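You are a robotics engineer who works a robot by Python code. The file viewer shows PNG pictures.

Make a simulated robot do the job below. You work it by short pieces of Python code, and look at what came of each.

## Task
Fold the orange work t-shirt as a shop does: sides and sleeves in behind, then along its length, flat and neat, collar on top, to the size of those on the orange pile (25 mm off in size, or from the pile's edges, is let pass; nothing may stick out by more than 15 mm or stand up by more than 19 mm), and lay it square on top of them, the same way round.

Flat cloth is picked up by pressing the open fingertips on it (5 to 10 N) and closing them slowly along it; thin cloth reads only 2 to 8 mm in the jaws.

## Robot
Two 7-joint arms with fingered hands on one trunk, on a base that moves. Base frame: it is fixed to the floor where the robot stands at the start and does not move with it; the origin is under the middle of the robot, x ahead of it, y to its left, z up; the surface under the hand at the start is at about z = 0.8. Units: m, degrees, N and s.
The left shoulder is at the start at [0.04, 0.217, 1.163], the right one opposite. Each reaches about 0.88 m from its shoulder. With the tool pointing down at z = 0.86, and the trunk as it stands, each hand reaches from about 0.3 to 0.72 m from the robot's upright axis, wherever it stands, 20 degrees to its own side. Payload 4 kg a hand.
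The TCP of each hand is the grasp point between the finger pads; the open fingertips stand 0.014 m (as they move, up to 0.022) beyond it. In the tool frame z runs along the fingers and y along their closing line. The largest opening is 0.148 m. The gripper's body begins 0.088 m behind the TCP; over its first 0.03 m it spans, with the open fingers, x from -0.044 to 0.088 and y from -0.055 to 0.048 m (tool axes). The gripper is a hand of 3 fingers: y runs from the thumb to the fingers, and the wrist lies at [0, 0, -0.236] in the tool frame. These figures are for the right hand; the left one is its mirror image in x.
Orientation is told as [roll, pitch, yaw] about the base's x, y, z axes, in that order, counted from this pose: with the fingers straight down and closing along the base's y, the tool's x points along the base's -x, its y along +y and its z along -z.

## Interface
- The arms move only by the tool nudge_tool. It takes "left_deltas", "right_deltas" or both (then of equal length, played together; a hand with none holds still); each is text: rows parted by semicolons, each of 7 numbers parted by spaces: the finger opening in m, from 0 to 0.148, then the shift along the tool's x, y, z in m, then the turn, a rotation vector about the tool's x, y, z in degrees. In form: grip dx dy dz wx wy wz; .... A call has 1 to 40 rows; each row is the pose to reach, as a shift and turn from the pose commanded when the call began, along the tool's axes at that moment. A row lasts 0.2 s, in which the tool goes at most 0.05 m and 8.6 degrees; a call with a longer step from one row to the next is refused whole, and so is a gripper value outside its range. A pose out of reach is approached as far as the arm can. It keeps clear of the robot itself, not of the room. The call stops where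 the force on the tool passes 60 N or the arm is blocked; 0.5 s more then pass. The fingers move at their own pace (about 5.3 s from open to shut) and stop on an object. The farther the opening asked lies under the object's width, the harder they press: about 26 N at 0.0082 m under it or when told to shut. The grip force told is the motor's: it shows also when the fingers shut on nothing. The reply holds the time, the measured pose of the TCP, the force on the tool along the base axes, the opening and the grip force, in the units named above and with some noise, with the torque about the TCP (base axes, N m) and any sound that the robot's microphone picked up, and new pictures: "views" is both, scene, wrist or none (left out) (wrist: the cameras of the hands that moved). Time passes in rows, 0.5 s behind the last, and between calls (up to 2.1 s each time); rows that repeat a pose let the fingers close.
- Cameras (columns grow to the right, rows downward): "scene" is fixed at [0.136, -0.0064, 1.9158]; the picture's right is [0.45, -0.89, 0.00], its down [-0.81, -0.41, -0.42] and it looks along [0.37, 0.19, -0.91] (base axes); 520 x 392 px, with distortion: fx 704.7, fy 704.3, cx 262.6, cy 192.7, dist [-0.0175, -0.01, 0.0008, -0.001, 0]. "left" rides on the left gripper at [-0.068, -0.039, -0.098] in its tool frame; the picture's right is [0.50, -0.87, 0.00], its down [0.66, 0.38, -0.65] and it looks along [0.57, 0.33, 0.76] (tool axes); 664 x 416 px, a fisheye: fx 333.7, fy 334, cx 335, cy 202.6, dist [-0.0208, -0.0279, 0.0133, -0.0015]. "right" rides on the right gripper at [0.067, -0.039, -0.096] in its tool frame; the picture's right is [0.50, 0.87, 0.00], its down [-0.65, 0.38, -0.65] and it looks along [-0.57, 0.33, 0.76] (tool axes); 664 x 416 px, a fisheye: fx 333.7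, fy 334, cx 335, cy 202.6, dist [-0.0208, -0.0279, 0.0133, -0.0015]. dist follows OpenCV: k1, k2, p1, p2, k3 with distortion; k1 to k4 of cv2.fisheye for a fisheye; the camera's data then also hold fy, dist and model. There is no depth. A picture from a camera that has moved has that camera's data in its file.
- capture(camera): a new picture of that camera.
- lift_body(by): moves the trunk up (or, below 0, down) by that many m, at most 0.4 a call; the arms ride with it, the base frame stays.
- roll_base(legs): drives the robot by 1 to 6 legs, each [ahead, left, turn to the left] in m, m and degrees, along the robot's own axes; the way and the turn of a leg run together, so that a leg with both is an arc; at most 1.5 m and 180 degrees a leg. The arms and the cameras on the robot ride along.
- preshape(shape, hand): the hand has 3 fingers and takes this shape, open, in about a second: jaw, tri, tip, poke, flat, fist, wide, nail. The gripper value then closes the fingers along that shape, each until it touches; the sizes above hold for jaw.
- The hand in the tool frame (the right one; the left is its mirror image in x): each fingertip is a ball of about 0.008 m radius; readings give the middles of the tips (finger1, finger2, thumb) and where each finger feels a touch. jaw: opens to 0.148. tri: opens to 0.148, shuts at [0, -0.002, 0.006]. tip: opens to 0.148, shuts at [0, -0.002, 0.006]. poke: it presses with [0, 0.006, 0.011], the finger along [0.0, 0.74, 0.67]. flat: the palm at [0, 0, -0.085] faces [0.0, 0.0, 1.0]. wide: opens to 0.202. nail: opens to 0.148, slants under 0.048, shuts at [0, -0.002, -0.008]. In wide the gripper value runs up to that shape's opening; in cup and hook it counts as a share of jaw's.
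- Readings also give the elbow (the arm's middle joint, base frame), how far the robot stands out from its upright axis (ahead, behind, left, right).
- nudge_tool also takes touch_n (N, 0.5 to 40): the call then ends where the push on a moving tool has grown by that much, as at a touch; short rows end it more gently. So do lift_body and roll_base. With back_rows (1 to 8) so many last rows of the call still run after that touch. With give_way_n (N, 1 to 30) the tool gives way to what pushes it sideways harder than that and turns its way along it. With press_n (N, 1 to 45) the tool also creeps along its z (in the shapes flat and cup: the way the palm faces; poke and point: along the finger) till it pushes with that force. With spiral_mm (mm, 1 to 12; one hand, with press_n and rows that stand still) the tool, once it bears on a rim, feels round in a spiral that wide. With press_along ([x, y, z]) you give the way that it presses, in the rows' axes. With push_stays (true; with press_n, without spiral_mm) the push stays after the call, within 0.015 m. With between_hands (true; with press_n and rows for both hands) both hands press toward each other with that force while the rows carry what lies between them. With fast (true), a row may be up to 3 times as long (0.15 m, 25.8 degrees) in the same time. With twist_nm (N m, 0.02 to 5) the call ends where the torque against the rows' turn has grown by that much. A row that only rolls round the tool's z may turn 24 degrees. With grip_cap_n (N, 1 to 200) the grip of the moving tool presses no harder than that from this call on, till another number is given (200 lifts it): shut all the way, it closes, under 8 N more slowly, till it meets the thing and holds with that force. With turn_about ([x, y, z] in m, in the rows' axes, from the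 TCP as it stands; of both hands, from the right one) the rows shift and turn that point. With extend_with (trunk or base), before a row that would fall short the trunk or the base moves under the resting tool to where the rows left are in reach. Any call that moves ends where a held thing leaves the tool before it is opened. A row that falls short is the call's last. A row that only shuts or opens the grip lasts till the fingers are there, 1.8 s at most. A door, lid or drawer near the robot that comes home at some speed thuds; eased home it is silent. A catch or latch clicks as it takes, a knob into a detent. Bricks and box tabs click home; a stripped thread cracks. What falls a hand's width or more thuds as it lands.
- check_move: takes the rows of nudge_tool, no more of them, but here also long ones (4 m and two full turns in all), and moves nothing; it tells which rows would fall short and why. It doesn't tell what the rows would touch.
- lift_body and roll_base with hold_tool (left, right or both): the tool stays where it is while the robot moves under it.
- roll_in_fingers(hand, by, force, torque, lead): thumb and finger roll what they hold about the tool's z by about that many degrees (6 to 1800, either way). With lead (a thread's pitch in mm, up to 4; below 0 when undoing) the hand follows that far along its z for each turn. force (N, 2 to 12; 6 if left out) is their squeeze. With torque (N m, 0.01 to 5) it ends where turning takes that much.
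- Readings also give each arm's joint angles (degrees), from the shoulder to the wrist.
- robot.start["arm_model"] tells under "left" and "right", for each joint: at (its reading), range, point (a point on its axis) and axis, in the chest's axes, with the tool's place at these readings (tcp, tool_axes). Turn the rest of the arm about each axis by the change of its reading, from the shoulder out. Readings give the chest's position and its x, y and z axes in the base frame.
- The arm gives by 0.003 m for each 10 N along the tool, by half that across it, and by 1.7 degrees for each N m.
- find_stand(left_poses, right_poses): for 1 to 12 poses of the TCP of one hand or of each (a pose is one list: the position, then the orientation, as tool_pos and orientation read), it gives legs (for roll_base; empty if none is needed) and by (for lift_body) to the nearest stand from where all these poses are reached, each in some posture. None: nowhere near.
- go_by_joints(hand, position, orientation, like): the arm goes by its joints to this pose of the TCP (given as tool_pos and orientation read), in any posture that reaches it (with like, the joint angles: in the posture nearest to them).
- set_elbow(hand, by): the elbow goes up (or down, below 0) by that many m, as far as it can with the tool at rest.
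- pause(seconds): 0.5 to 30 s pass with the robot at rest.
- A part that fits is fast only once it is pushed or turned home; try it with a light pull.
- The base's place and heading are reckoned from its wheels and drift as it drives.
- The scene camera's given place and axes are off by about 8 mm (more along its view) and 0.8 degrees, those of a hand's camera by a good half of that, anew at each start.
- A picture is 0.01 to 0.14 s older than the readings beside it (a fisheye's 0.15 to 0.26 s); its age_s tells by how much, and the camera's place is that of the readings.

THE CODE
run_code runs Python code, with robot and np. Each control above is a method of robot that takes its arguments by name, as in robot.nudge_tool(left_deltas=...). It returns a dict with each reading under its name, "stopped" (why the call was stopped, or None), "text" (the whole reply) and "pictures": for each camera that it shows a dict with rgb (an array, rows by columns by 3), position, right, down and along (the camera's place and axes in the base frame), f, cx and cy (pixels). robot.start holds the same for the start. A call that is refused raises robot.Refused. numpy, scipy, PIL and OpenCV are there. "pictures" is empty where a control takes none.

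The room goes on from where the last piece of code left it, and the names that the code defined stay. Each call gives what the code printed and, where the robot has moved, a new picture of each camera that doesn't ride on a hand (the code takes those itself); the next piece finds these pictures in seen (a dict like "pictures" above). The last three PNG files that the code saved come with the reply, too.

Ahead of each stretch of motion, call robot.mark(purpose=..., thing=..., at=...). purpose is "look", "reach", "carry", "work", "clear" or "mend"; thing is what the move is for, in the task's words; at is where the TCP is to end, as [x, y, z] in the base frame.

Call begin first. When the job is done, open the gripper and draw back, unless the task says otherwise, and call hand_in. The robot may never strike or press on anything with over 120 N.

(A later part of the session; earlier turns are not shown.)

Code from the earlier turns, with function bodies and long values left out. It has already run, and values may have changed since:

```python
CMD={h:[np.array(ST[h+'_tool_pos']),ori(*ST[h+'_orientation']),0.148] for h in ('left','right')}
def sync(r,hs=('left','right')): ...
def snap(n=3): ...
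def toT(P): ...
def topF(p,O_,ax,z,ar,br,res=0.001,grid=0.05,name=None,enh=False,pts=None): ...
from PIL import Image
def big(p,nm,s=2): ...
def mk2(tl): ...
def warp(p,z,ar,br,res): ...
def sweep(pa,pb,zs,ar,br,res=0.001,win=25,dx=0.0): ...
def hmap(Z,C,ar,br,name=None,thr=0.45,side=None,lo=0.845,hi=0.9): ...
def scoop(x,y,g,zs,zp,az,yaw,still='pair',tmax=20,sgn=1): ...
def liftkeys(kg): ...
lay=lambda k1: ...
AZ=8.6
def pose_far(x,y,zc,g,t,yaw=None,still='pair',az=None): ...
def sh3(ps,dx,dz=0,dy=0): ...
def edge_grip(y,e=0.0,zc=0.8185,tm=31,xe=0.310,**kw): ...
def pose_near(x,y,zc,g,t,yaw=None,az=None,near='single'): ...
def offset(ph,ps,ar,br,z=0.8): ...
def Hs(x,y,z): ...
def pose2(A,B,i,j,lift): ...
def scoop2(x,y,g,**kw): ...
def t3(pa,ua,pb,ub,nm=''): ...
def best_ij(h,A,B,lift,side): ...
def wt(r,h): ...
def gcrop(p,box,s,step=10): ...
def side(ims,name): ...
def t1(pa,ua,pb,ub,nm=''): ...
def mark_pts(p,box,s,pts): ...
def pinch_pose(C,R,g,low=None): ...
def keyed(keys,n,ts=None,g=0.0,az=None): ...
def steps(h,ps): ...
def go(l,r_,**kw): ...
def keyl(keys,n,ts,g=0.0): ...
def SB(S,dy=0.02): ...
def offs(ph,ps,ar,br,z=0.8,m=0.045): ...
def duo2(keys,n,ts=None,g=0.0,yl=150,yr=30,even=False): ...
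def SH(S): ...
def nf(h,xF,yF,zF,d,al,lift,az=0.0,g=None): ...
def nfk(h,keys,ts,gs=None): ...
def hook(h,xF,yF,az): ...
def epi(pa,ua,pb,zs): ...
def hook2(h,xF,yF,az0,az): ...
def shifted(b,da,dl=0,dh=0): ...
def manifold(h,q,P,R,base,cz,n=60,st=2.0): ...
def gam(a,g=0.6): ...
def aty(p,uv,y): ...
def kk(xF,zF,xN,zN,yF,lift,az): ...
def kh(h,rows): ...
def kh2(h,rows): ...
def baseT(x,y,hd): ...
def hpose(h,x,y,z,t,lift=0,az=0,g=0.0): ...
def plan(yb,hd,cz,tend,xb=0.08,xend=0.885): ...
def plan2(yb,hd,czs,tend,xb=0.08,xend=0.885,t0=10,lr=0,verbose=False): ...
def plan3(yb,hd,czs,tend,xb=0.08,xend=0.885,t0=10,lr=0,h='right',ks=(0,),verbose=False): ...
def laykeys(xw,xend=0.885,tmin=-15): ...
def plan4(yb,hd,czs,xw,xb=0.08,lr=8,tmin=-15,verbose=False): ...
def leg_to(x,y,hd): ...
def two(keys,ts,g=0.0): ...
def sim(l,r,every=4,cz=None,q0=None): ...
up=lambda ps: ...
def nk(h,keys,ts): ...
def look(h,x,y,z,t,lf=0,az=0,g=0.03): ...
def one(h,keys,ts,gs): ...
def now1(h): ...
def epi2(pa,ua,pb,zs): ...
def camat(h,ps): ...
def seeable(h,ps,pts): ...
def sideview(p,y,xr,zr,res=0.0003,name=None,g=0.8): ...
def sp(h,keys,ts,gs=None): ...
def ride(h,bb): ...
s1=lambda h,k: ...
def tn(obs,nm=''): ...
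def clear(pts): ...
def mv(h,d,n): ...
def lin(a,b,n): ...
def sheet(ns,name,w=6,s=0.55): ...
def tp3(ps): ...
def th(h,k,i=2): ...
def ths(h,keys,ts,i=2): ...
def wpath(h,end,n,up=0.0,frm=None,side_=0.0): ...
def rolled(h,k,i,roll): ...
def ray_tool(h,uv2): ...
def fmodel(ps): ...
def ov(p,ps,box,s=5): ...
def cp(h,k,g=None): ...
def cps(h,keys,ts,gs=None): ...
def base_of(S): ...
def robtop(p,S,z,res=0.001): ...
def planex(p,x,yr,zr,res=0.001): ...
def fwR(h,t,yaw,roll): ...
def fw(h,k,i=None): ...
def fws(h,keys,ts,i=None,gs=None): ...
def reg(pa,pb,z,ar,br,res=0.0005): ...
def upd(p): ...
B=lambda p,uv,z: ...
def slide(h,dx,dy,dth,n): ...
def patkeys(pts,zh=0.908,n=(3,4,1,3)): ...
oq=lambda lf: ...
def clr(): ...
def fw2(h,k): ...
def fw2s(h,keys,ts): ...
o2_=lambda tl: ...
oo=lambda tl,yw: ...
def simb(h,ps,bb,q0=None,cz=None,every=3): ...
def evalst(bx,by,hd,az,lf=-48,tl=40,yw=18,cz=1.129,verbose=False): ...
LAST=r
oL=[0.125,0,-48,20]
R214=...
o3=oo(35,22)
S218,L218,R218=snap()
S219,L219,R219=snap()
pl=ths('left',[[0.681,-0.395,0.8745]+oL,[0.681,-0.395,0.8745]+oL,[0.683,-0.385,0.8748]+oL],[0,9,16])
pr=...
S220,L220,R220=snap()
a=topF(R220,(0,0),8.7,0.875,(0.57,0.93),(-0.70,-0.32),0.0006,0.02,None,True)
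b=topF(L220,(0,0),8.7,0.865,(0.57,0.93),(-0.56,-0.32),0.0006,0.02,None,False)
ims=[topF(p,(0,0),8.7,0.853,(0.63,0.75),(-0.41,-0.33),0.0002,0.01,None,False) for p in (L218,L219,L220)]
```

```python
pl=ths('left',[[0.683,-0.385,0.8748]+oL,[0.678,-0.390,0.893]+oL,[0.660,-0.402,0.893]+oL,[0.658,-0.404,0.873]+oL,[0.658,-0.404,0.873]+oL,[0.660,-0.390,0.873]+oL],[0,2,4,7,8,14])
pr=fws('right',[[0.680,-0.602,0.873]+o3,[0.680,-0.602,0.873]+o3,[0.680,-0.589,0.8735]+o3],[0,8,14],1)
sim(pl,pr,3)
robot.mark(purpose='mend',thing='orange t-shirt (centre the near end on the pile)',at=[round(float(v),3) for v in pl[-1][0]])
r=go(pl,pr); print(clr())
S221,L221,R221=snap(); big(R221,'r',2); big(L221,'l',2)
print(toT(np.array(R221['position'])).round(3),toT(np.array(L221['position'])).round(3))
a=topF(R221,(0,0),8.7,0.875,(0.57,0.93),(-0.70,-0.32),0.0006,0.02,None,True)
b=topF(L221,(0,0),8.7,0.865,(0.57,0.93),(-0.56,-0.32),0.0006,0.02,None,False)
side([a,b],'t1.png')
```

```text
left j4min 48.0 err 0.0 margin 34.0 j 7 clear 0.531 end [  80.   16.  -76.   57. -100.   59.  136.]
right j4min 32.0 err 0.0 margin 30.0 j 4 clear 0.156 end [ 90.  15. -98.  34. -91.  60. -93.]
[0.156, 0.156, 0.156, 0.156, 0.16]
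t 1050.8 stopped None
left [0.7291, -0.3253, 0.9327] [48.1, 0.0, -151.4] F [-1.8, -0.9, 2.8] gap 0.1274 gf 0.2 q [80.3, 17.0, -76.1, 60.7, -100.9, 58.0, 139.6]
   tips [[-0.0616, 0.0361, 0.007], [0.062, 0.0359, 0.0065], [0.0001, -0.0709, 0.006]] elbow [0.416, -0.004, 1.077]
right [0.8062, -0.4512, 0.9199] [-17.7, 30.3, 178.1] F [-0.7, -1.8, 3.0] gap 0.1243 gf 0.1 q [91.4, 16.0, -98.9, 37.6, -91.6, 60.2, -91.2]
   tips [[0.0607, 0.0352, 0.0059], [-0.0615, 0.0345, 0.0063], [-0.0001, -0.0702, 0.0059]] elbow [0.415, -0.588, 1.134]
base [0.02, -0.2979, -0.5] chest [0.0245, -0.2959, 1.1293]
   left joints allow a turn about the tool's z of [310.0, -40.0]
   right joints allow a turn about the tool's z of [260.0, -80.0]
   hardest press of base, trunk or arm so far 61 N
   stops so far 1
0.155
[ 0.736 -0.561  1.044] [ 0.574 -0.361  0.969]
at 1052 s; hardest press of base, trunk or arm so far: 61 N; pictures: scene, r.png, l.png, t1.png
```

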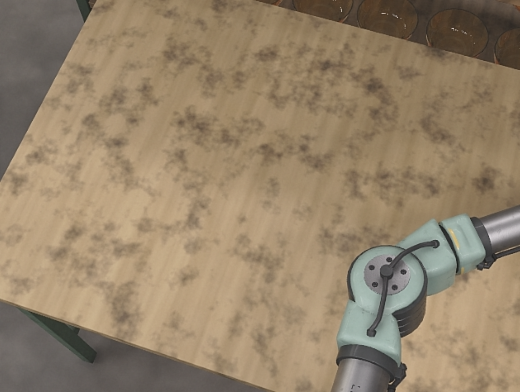

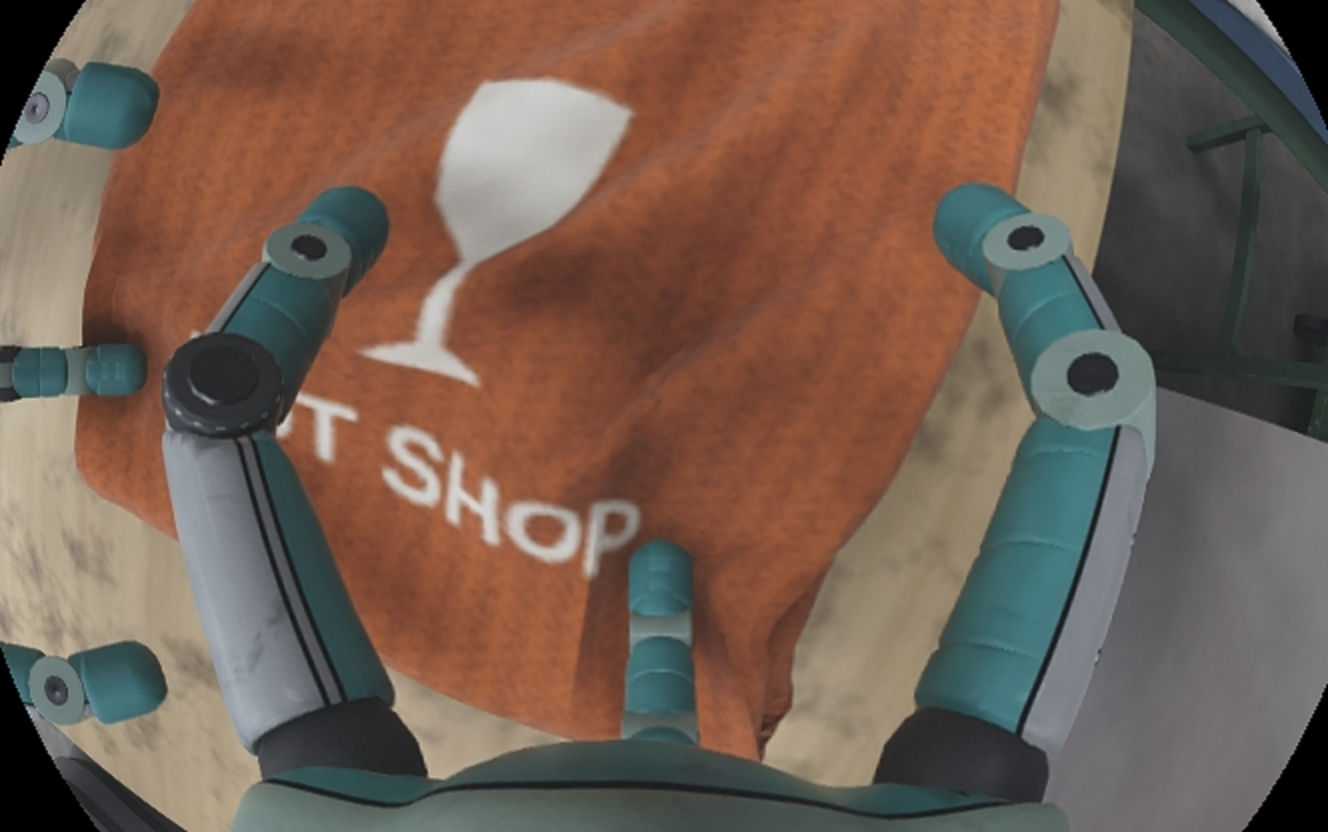

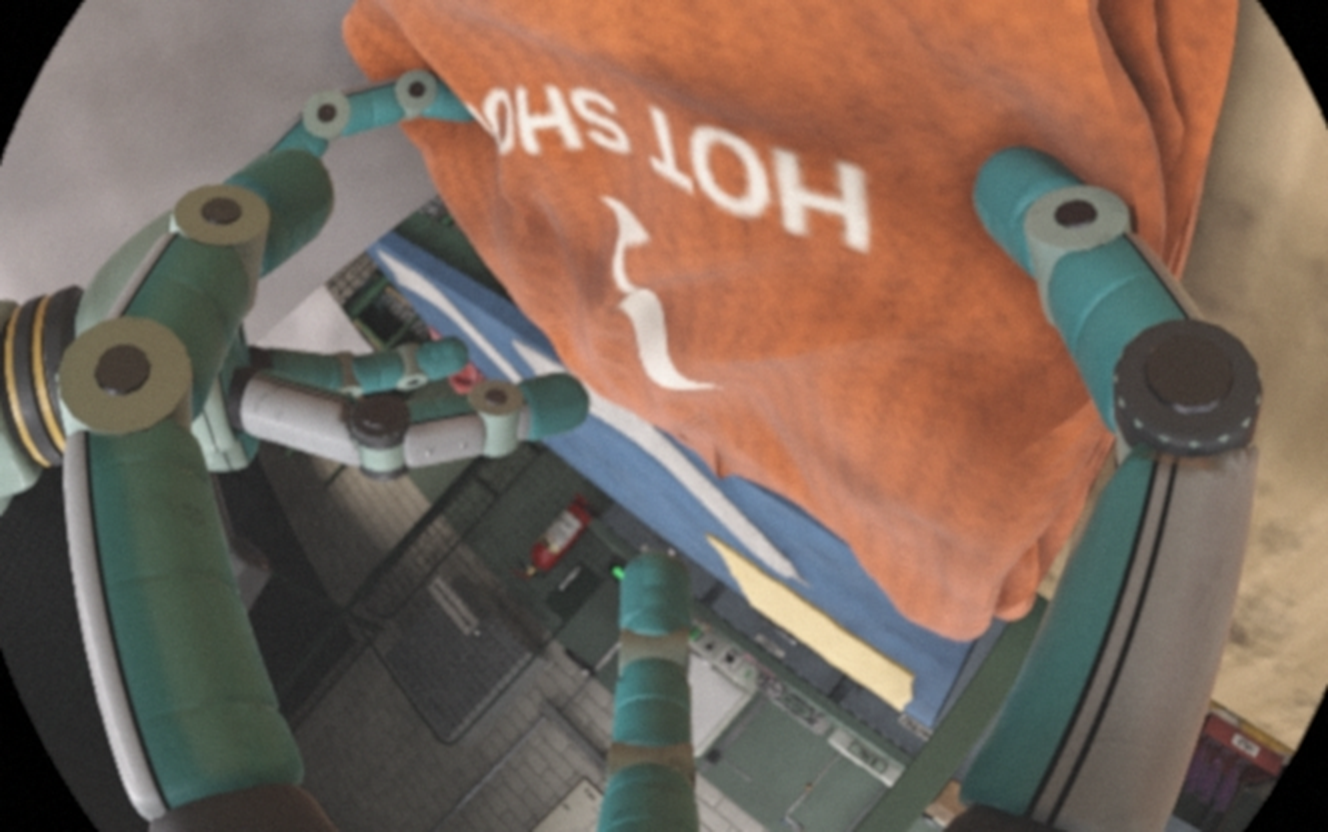

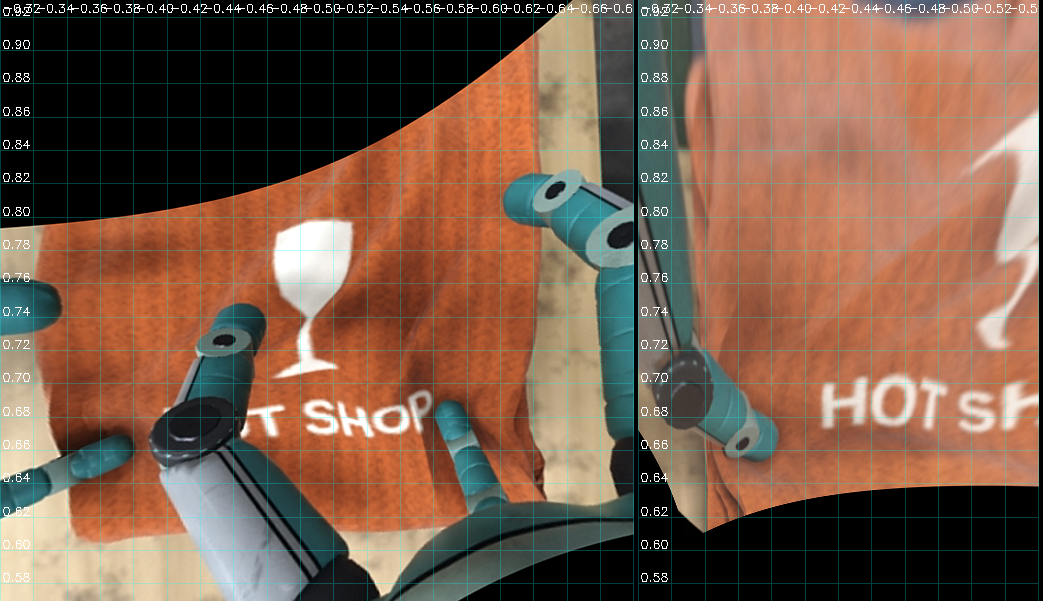

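```python
print(LAST['time_s'],tp3(CMD['left']).round(3),tp3(CMD['right']).round(3))
pl=ths('left',[[0.660,-0.390,0.873]+oL,[0.660,-0.389,0.90]+oL,[0.665,-0.33,0.905]+oL,[0.67,-0.255,0.835]+oL],[0,3,6,12])
pr=fws('right',[[0.680,-0.589,0.8735]+o3,[0.680,-0.590,0.905]+o3,[0.686,-0.655,0.935]+oo(37,21)],[0,4,12],1)
sim(pl,pr,2)
robot.mark(purpose='clear',thing='orange t-shirt',at=[round(float(v),3) for v in pr[-1][0]])
r=go(pl,pr); print(clr())
S222,L222,R222=snap(); big(R222,'r',2); big(L222,'l',2)
print(toT(np.array(R222['position'])).round(3),toT(np.array(L222['position'])).round(3))
a=topF(R222,(0,0),8.7,0.878,(0.57,0.93),(-0.70,-0.32),0.0006,0.02,None,True)
b=topF(R214,(0,0),8.7,0.878,(0.57,0.93),(-0.70,-0.32),0.0006,0.02,None,True)
side([a,b],'t1.png')
```

```text
1050.8 [[ 0.74  -0.437  0.956]
 [ 0.622 -0.48   0.956]
 [ 0.657 -0.391  0.875]] [[ 0.784 -0.609  0.935]
 [ 0.68  -0.589  0.874]
 [ 0.735 -0.497  0.933]]
left j4min 58.0 err 0.0 margin 35.0 j 7 clear 0.546 end [ 74.  31. -73.  62. -93.  61. 122.]
right j4min 14.0 err 0.0 margin 12.0 j 4 clear 0.127 end [  94.   12.  -95.   14.  -86.   71. -114.]
[0.161, 0.161, 0.16, 0.156, 0.149, 0.141]
t 1055.5 stopped None
left [0.7226, -0.187, 0.8919] [48.0, 0.0, -151.4] F [-1.2, 0.6, -0.6] gap 0.1288 gf 0.0 q [74.5, 31.7, -72.7, 64.2, -93.6, 60.6, 123.5]
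   tips [[-0.0616, 0.0361, 0.007], [0.062, 0.0359, 0.0065], [0.0, -0.0725, 0.0056]] elbow [0.379, 0.085, 1.051]
right [0.8233, -0.515, 0.9826] [-19.7, 32.1, 176.1] F [-1.2, -0.7, 0.2] gap 0.1249 gf 0.1 q [94.9, 15.1, -95.5, 21.3, -86.6, 69.6, -109.9]
   tips [[0.0607, 0.0352, 0.0059], [-0.0617, 0.036, 0.0061], [-0.0001, -0.0702, 0.0059]] elbow [0.415, -0.583, 1.158]
base [0.02, -0.2978, -0.5] chest [0.0251, -0.2951, 1.1293]
   left joints allow a turn about the tool's z of [290.0, -50.0]
   right joints allow a turn about the tool's z of [290.0, -60.0]
   hardest press of base, trunk or arm so far 61 N
   stops so far 1
0.127
[ 0.739 -0.63   1.107] [ 0.589 -0.223  0.928]
at 1056 s; hardest press of base, trunk or arm so far: 61 N; pictures: scene, r.png, l.png, t1.png
```

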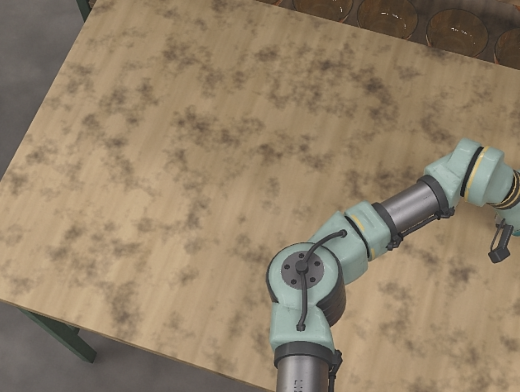

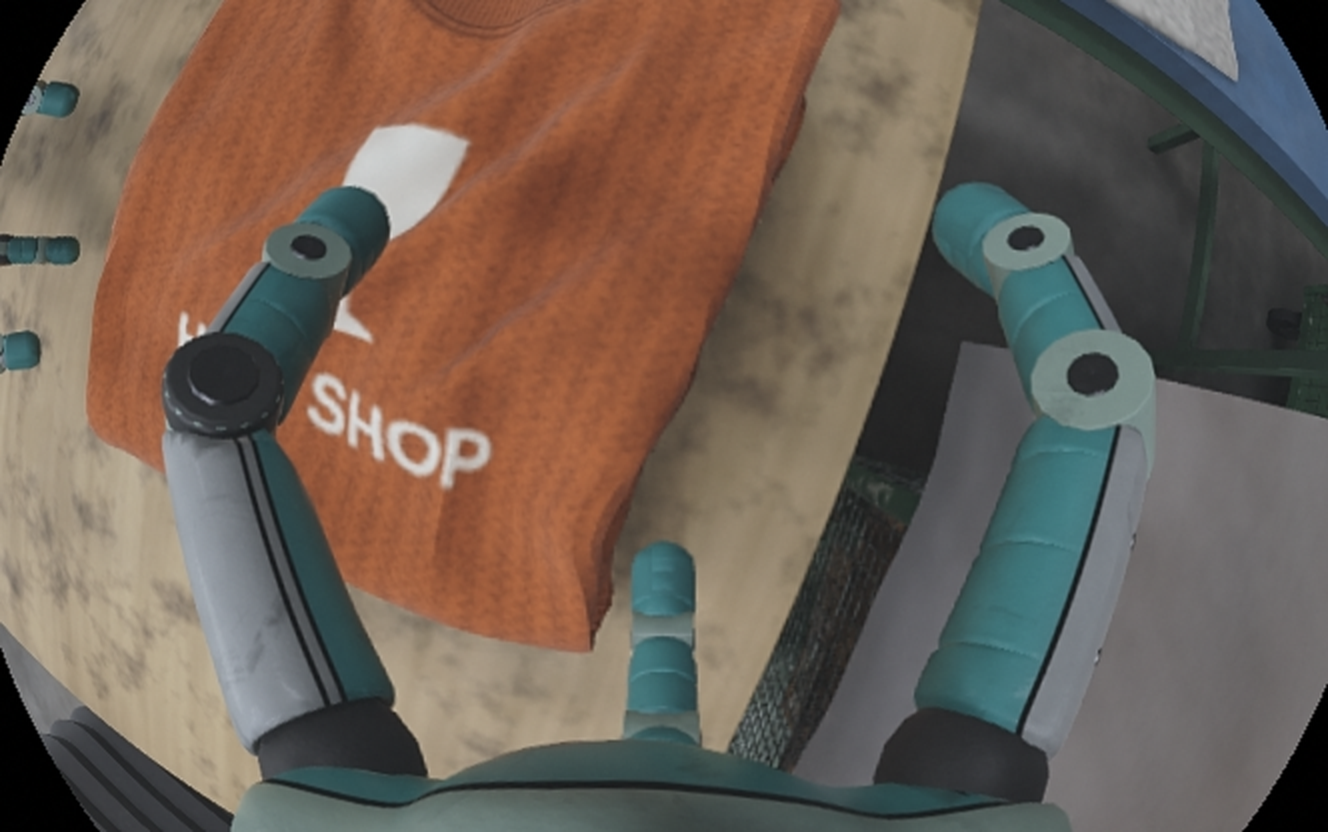

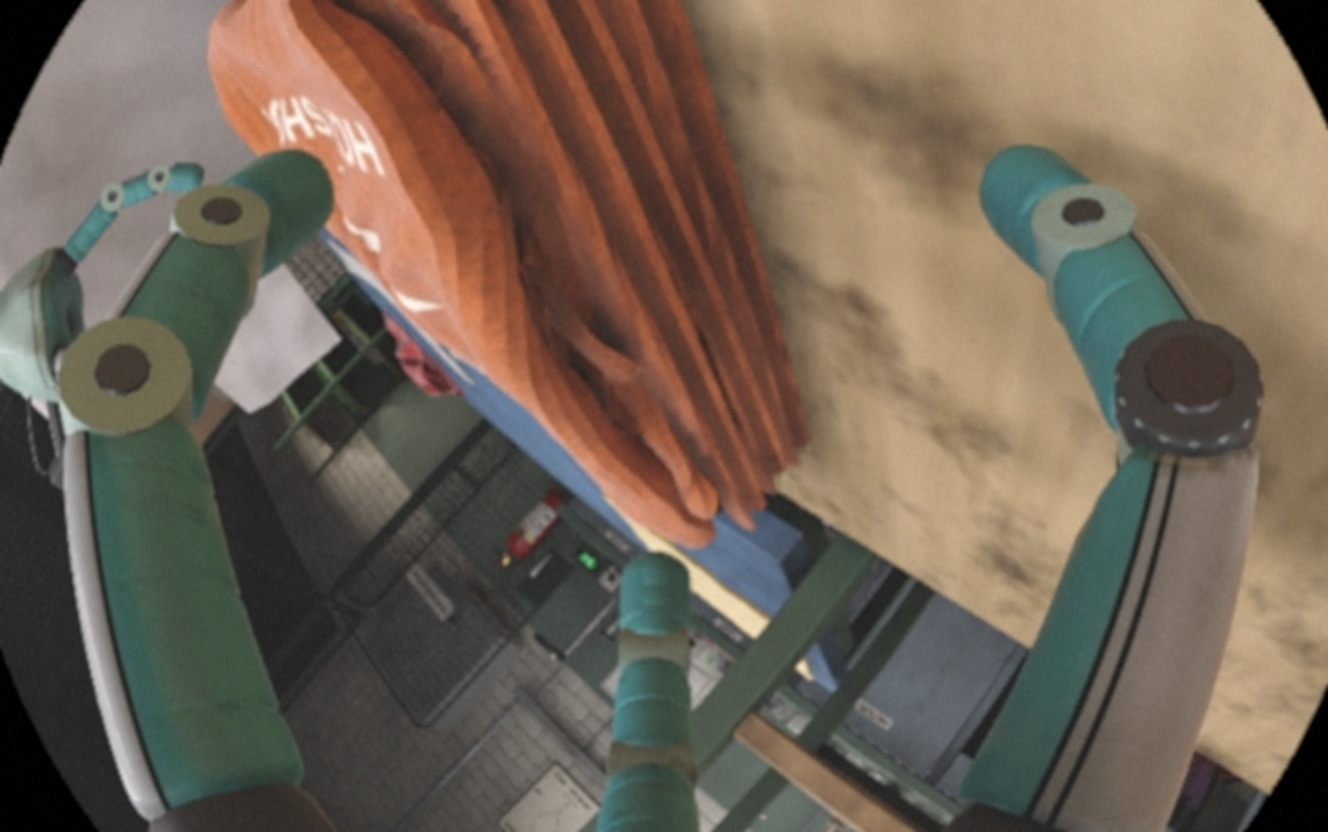

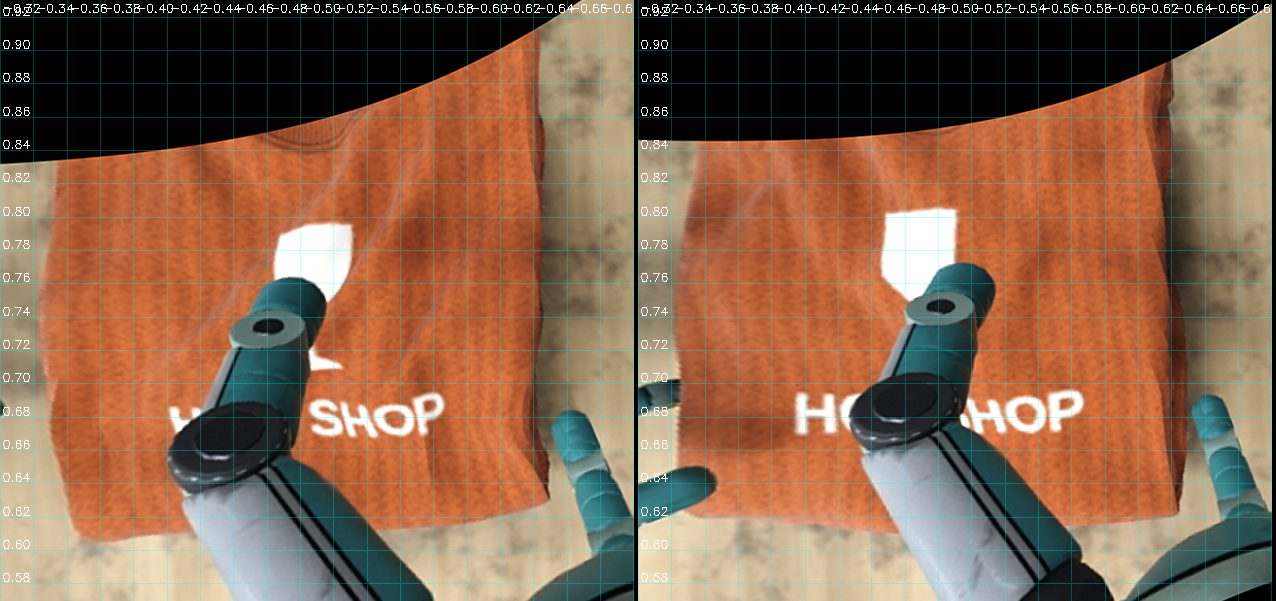

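```python
a=sideview(L222,-0.365,(0.58,0.98),(0.80,0.93),0.00035)
b=sideview(L222,-0.63,(0.58,0.98),(0.80,0.93),0.00035)
Image.fromarray(np.vstack([a,b])).save('t1.png')
c=topF(R222,(0,0),8.7,0.878,(0.59,0.92),(-0.68,-0.58),0.0003,0.02,None,True); Image.fromarray(c).save('t2.png')
Z,C=sweep(R222,R221,np.arange(0.85,0.92,0.002),(0.60,0.86),(-0.66,-0.34),0.001,21)
hmap(Z,C,(0.60,0.86),(-0.66,-0.34),'t3.png',0.5,None,0.86,0.91)
```

```text
at 1056 s; hardest press of base, trunk or arm so far: 61 N; pictures: t1.png, t2.png, t3.png
```

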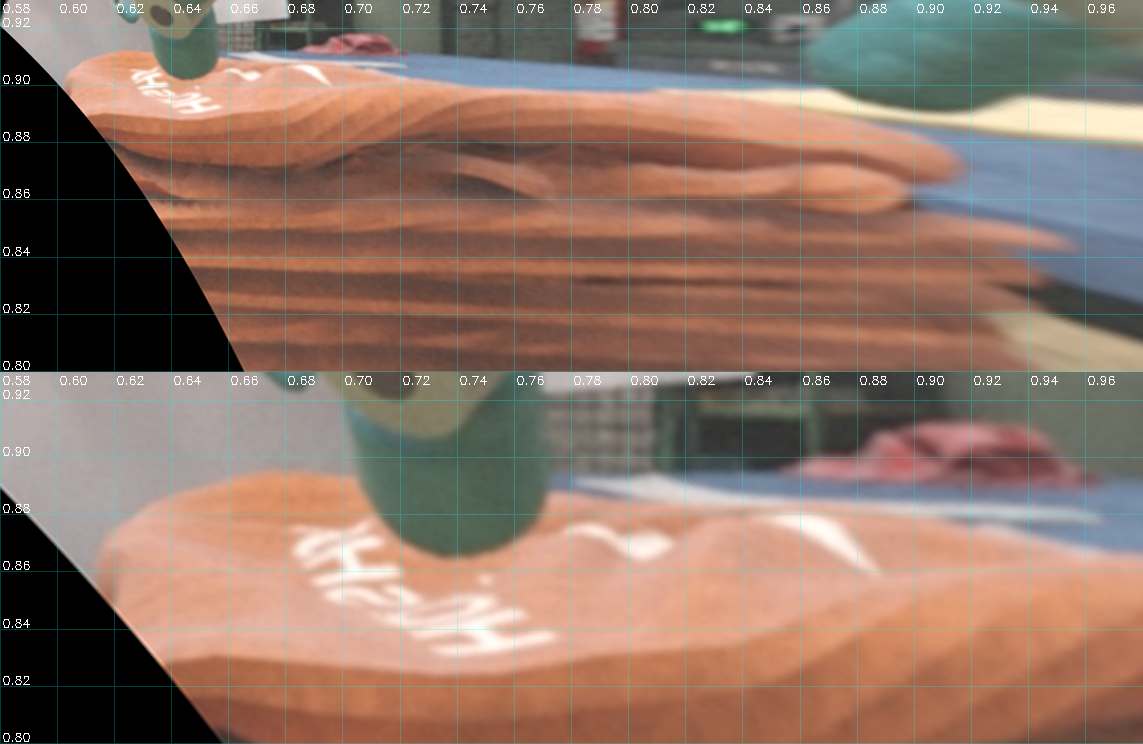

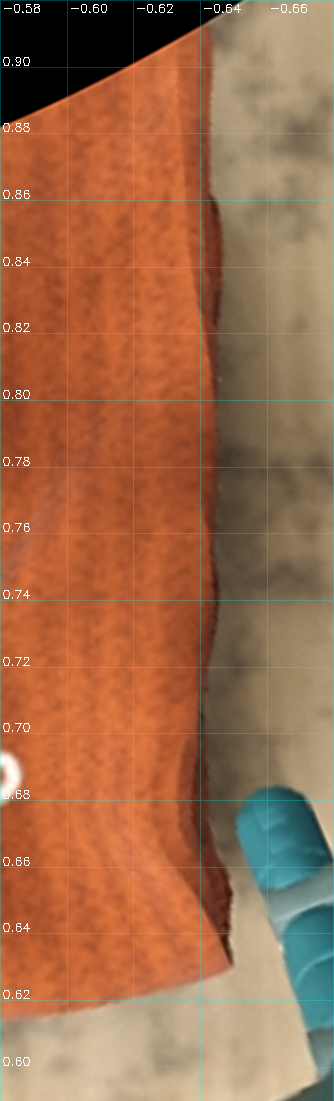

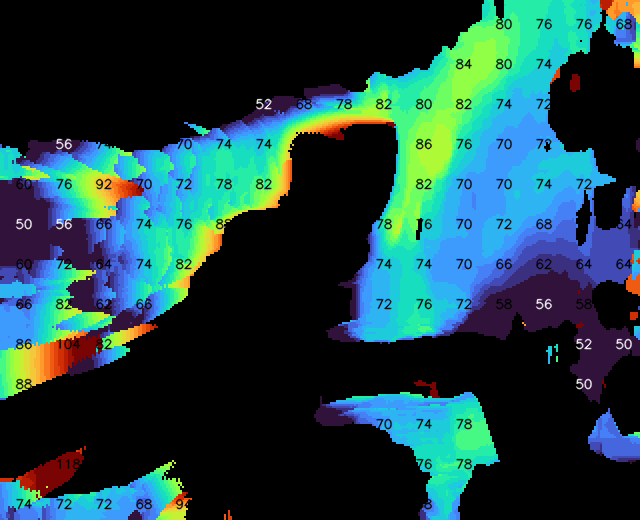

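```python
pr=fws('right',[[0.686,-0.655,0.935]+oo(37,21),[0.662,-0.638,0.908]+o3,[0.660,-0.631,0.884]+o3,[0.660,-0.625,0.870]+o3,[0.660,-0.625,0.870]+o3,[0.661,-0.626,0.895]+o3,[0.686,-0.645,0.93]+oo(37,21)],[0,4,7,10,12,15,20],1)
sim(None,pr,2)
robot.mark(purpose='work',thing='orange t-shirt (pat the near right corner flat)',at=[round(float(v),3) for v in pr[11][0]])
r=go(None,pr); print(clr())
S223,L223,R223=snap(); big(R223,'r',2)
a=sideview(L223,-0.365,(0.58,0.98),(0.80,0.93),0.00035)
b=sideview(L223,-0.63,(0.58,0.98),(0.80,0.93),0.00035)
Image.fromarray(np.vstack([a,b])).save('t1.png')
c=topF(R223,(0,0),8.7,0.878,(0.59,0.92),(-0.68,-0.58),0.0004,0.02,None,True); d=topF(R222,(0,0),8.7,0.878,(0.59,0.92),(-0.68,-0.58),0.0004,0.02,None,True); side([c,d],'t2.png')
```

```text
right j4min 22.0 err 0.0 margin 20.0 j 4 clear 0.116 end [  94.   15.  -96.   22.  -87.   68. -108.]
[0.129, 0.117, 0.116, 0.116, 0.119, 0.119, 0.119, 0.12, 0.122, 0.131]
t 1060.2 stopped None
left [0.723, -0.1874, 0.8919] [48.1, 0.0, -151.4] F [-1.8, 0.8, -0.7] gap 0.1288 gf 0.0 q [74.5, 31.5, -72.7, 64.1, -93.5, 60.6, 123.5]
   tips [[-0.0616, 0.0361, 0.007], [0.062, 0.0359, 0.0065], [0.0, -0.0725, 0.0056]] elbow [0.38, 0.084, 1.051]
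right [0.8217, -0.5053, 0.9778] [-19.6, 31.9, 176.1] F [-1.7, -0.3, 0.4] gap 0.1252 gf 0.1 q [94.8, 16.0, -95.8, 25.2, -87.5, 68.0, -106.0]
   tips [[0.0607, 0.0352, 0.0059], [-0.0611, 0.0351, 0.0061], [-0.0001, -0.0702, 0.0059]] elbow [0.414, -0.588, 1.157]
base [0.02, -0.2978, -0.5] chest [0.0251, -0.2951, 1.1293]
   right joints allow a turn about the tool's z of [280.0, -60.0]
   hardest press of base, trunk or arm so far 61 N
   stops so far 1
0.136
at 1060 s; hardest press of base, trunk or arm so far: 61 N; pictures: scene, r.png, t1.png, t2.png
```

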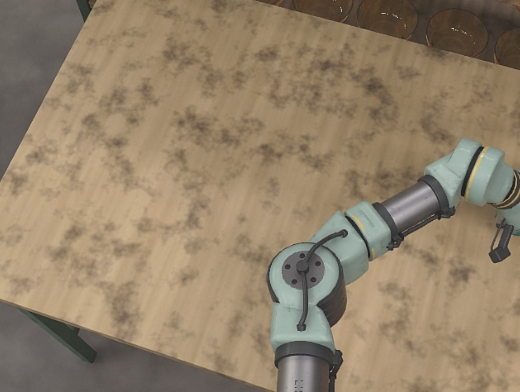

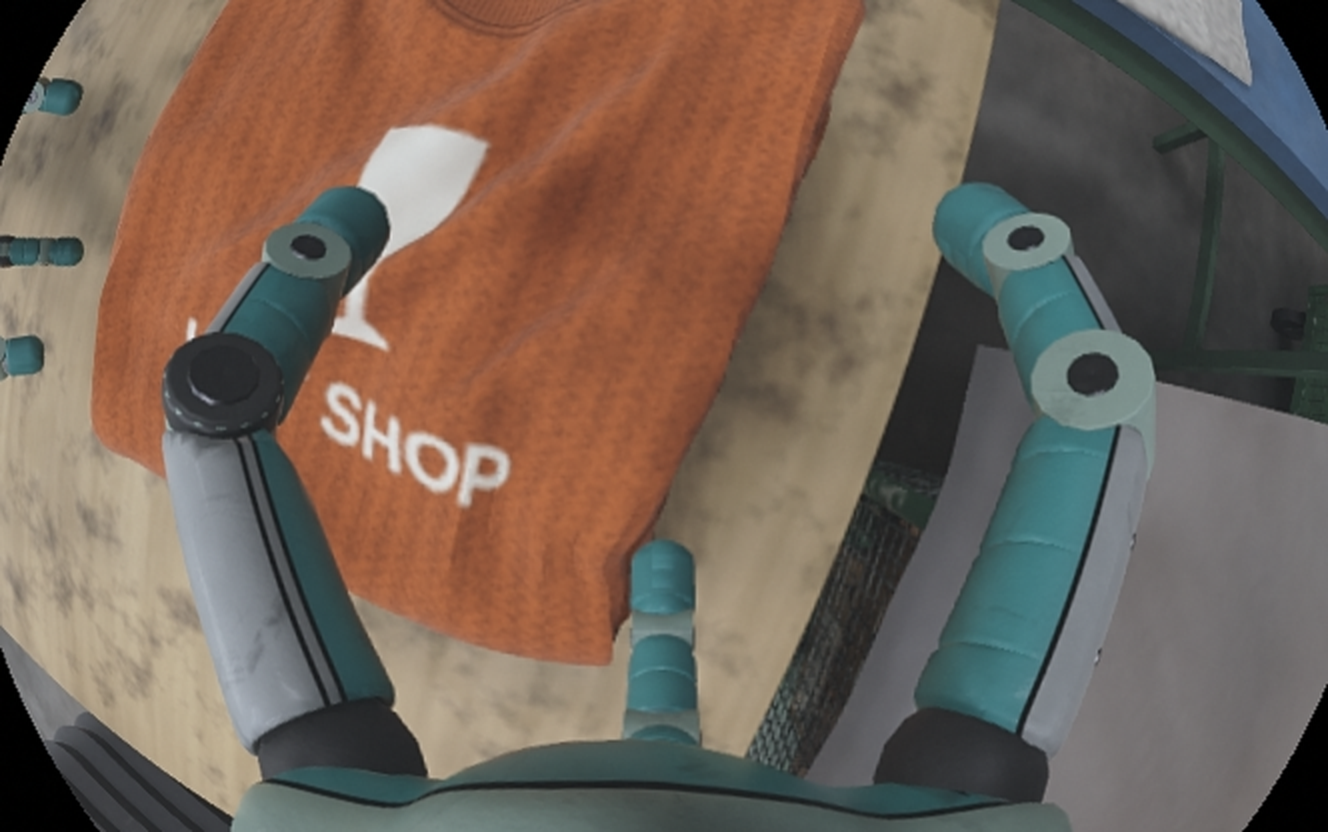

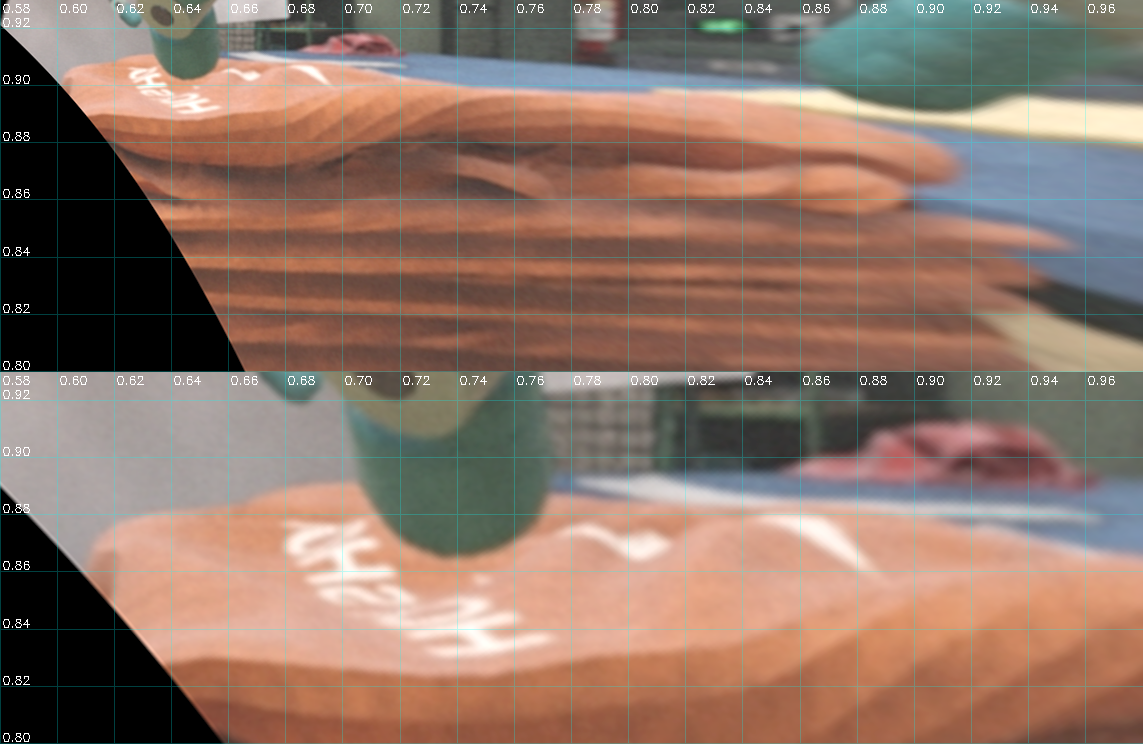

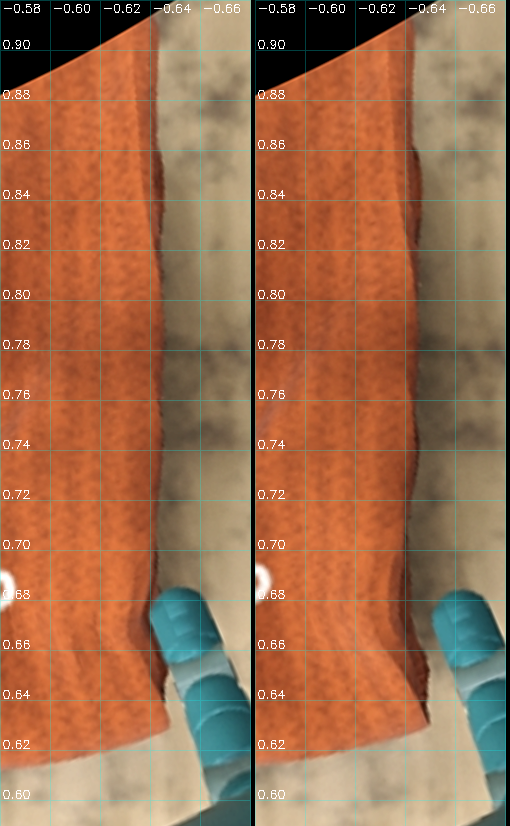

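```python
leg=leg_to(0.070,-0.305,-6.5); print(leg)
robot.mark(purpose='reach',thing='orange t-shirt (shoulder end)',at=[round(float(v),3) for v in fw('right',[0.835,-0.62,0.905]+oo(48,4),1)[0]])
r=robot.roll_base(legs=[leg]); LAST=r; sync(r,['left','right'])
b0=np.array(LAST['robot x, y, heading']); print(r['stopped'],toT(np.r_[b0[:2],0]),b0[2]-AZ,clr())
print(tp3(CMD['left']).round(3),tp3(CMD['right']).round(3))
S224,L224,R224=snap(); big(R224,'r',2); big(L224,'l',2)
print(toT(np.array(R224['position'])).round(3),toT(np.array(L224['position'])).round(3))
a=topF(R224,(0,0),8.7,0.878,(0.66,1.0),(-0.70,-0.32),0.0006,0.02,None,True); Image.fromarray(a).save('t1.png')
M=reg(R223,R224,0.8,(0.66,0.9),(-0.76,-0.65))
```

```text
[0.0954, 0.0056, 2.6]
None [ 0.0666631  -0.30347534  0.        ] -6.699999999999999 0.149
[[ 0.848 -0.271  0.915]
 [ 0.733 -0.319  0.915]
 [ 0.762 -0.228  0.834]] [[ 0.899 -0.637  0.996]
 [ 0.796 -0.619  0.931]
 [ 0.846 -0.527  0.993]]
[ 0.847 -0.592  1.102] [ 0.679 -0.202  0.928]
n 31 rot 0.11 scale 0.9991 shifts [[-0.0004, 0.0016], [-0.001, 0.0021], [-0.0004, 0.0023]]
at 1062 s; hardest press of base, trunk or arm so far: 61 N; pictures: scene, r.png, l.png, t1.png
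```

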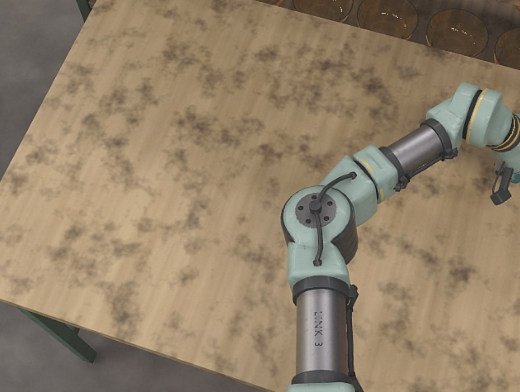

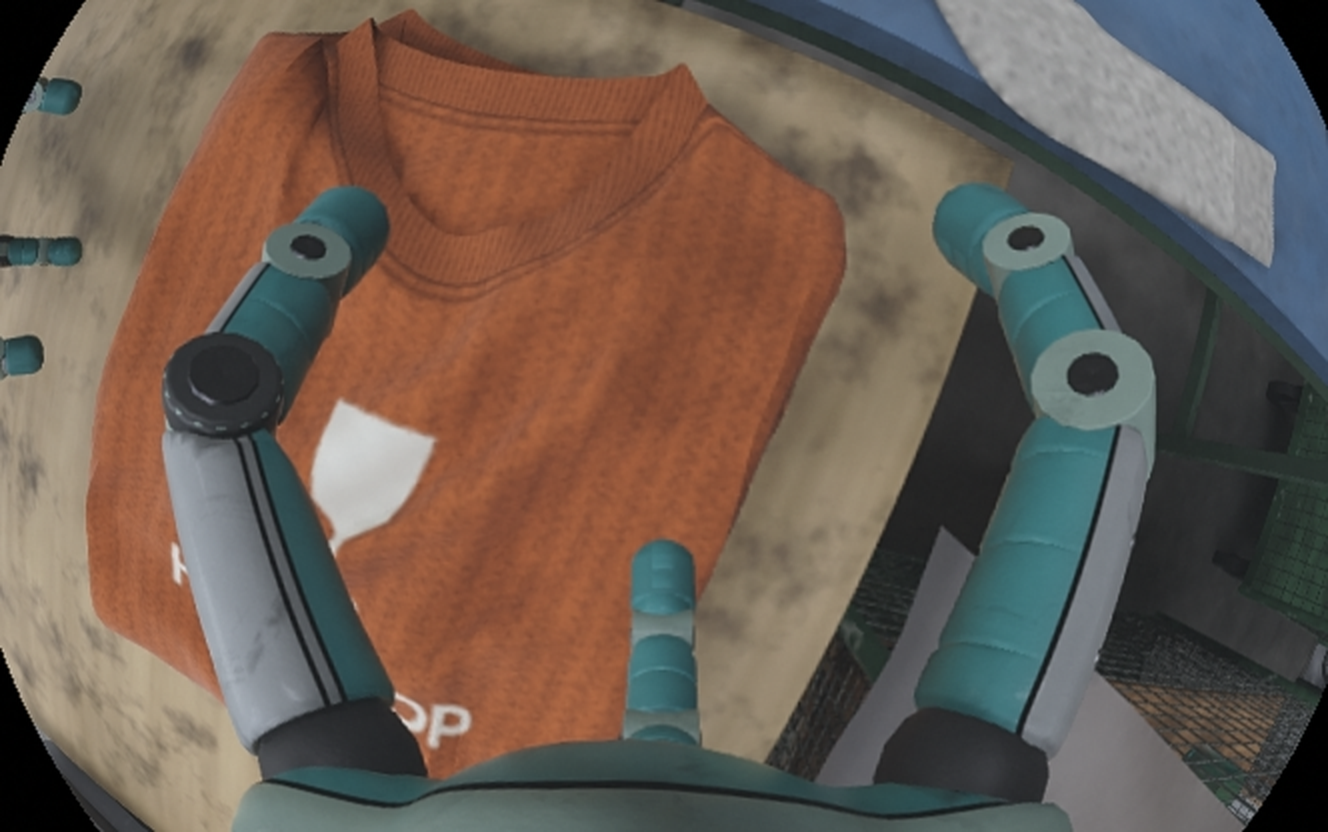

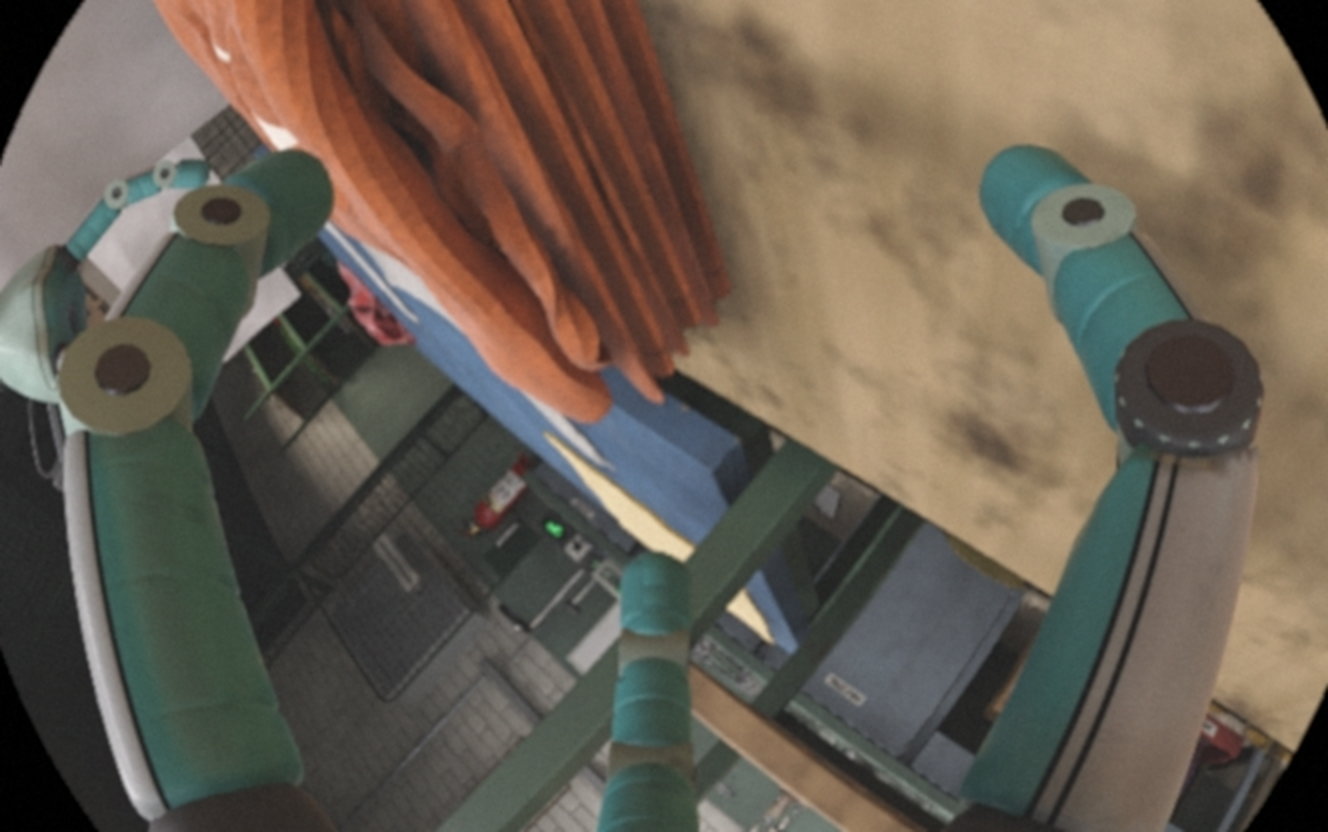

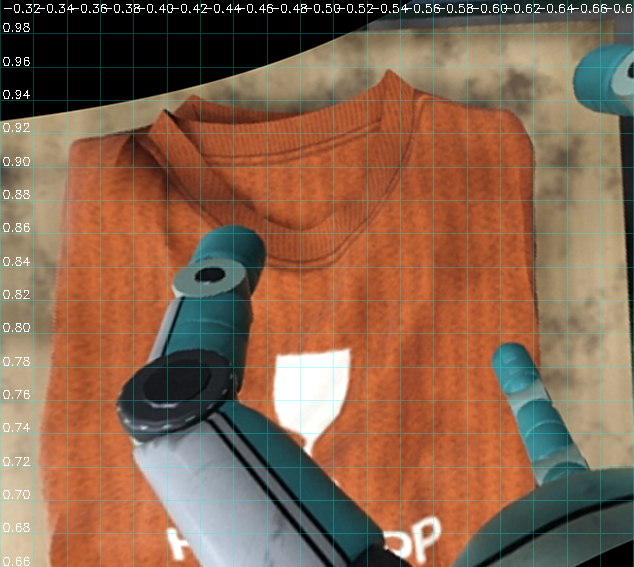

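```python
Z,C=sweep(R224,R223,np.arange(0.85,0.91,0.0015),(0.66,0.90),(-0.66,-0.34),0.001,21)
hmap(Z,C,(0.66,0.90),(-0.66,-0.34),'t3.png',0.5,topF(R224,(0,0),8.7,0.88,(0.66,0.90),(-0.66,-0.34),0.001,0.05,None,True),0.86,0.90)
a=sideview(L224,-0.36,(0.68,0.98),(0.80,0.93),0.0003,'t1.png')
for o4 in (oo(48,4),oo(45,10),oo(52,0)):
    pr=wpath('right',fw('right',[0.85,-0.616,0.905]+o4,1),8)+fws('right',[[0.85,-0.616,0.905]+o4,[0.85,-0.616,0.869]+o4,[0.85,-0.598,0.869]+o4],[0,5,11],1); sim(None,pr,2); print(tp3(pr[-1]).round(3).tolist())
pl=ths('left',[[0.762,-0.228,0.834]+oL,[0.75,-0.32,0.91]+oL,[0.74,-0.385,0.91]+oL,[0.74,-0.385,0.874]+oL,[0.74,-0.385,0.905]+oL,[0.81,-0.39,0.905]+oL,[0.81,-0.39,0.874]+oL,[0.818,-0.385,0.874]+oL],[0,5,8,12,15,19,23,27]); sim(pl,None); print(tp3(pl[-1]).round(3).tolist())
```

```text
right j4min 2.0 err 0.0097 margin -0.0 j 4 clear 0.162 end [ 86.   1. -94.   2. -86.  45. -90.]
[0.162, 0.169, 0.179, 0.184, 0.187, 0.189, 0.189, 0.192, 0.198, 0.207]
[[0.926, -0.65, 0.949], [0.85, -0.598, 0.869], [0.915, -0.528, 0.946]]
right j4min -2203.0 err 1.5733 margin -2328.0 j 3 clear 0.0 end [ -471.   847.  2161. -1764.  -217.  1318. -1913.]
[0.159, 0.0, 0.207, 0.18, 0.293, 0.184, 0.293, 0.162, 0.227, 0.0]
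[[0.935, -0.641, 0.945], [0.85, -0.598, 0.869], [0.911, -0.521, 0.942]]
right j4min -16.0 err 0.0053 margin -18.0 j 4 clear 0.163 end [  85.   -7.  -90.  -16.  -79.   42. -100.]
[0.163, 0.173, 0.185, 0.195, 0.198, 0.198, 0.198, 0.201, 0.208, 0.216]
[[0.916, -0.655, 0.954], [0.85, -0.598, 0.869], [0.914, -0.533, 0.951]]
left j4min -2795.0 err 1.3327 margin -2797.0 j 4 clear 0.364 end [-2432.  1804. -1225. -2598.   992.  -196.  1406.]
[[0.901, -0.432, 0.954], [0.784, -0.474, 0.954], [0.818, -0.385, 0.874]]
at 1062 s; hardest press of base, trunk or arm so far: 61 N; pictures: t3.png, t1.png
```

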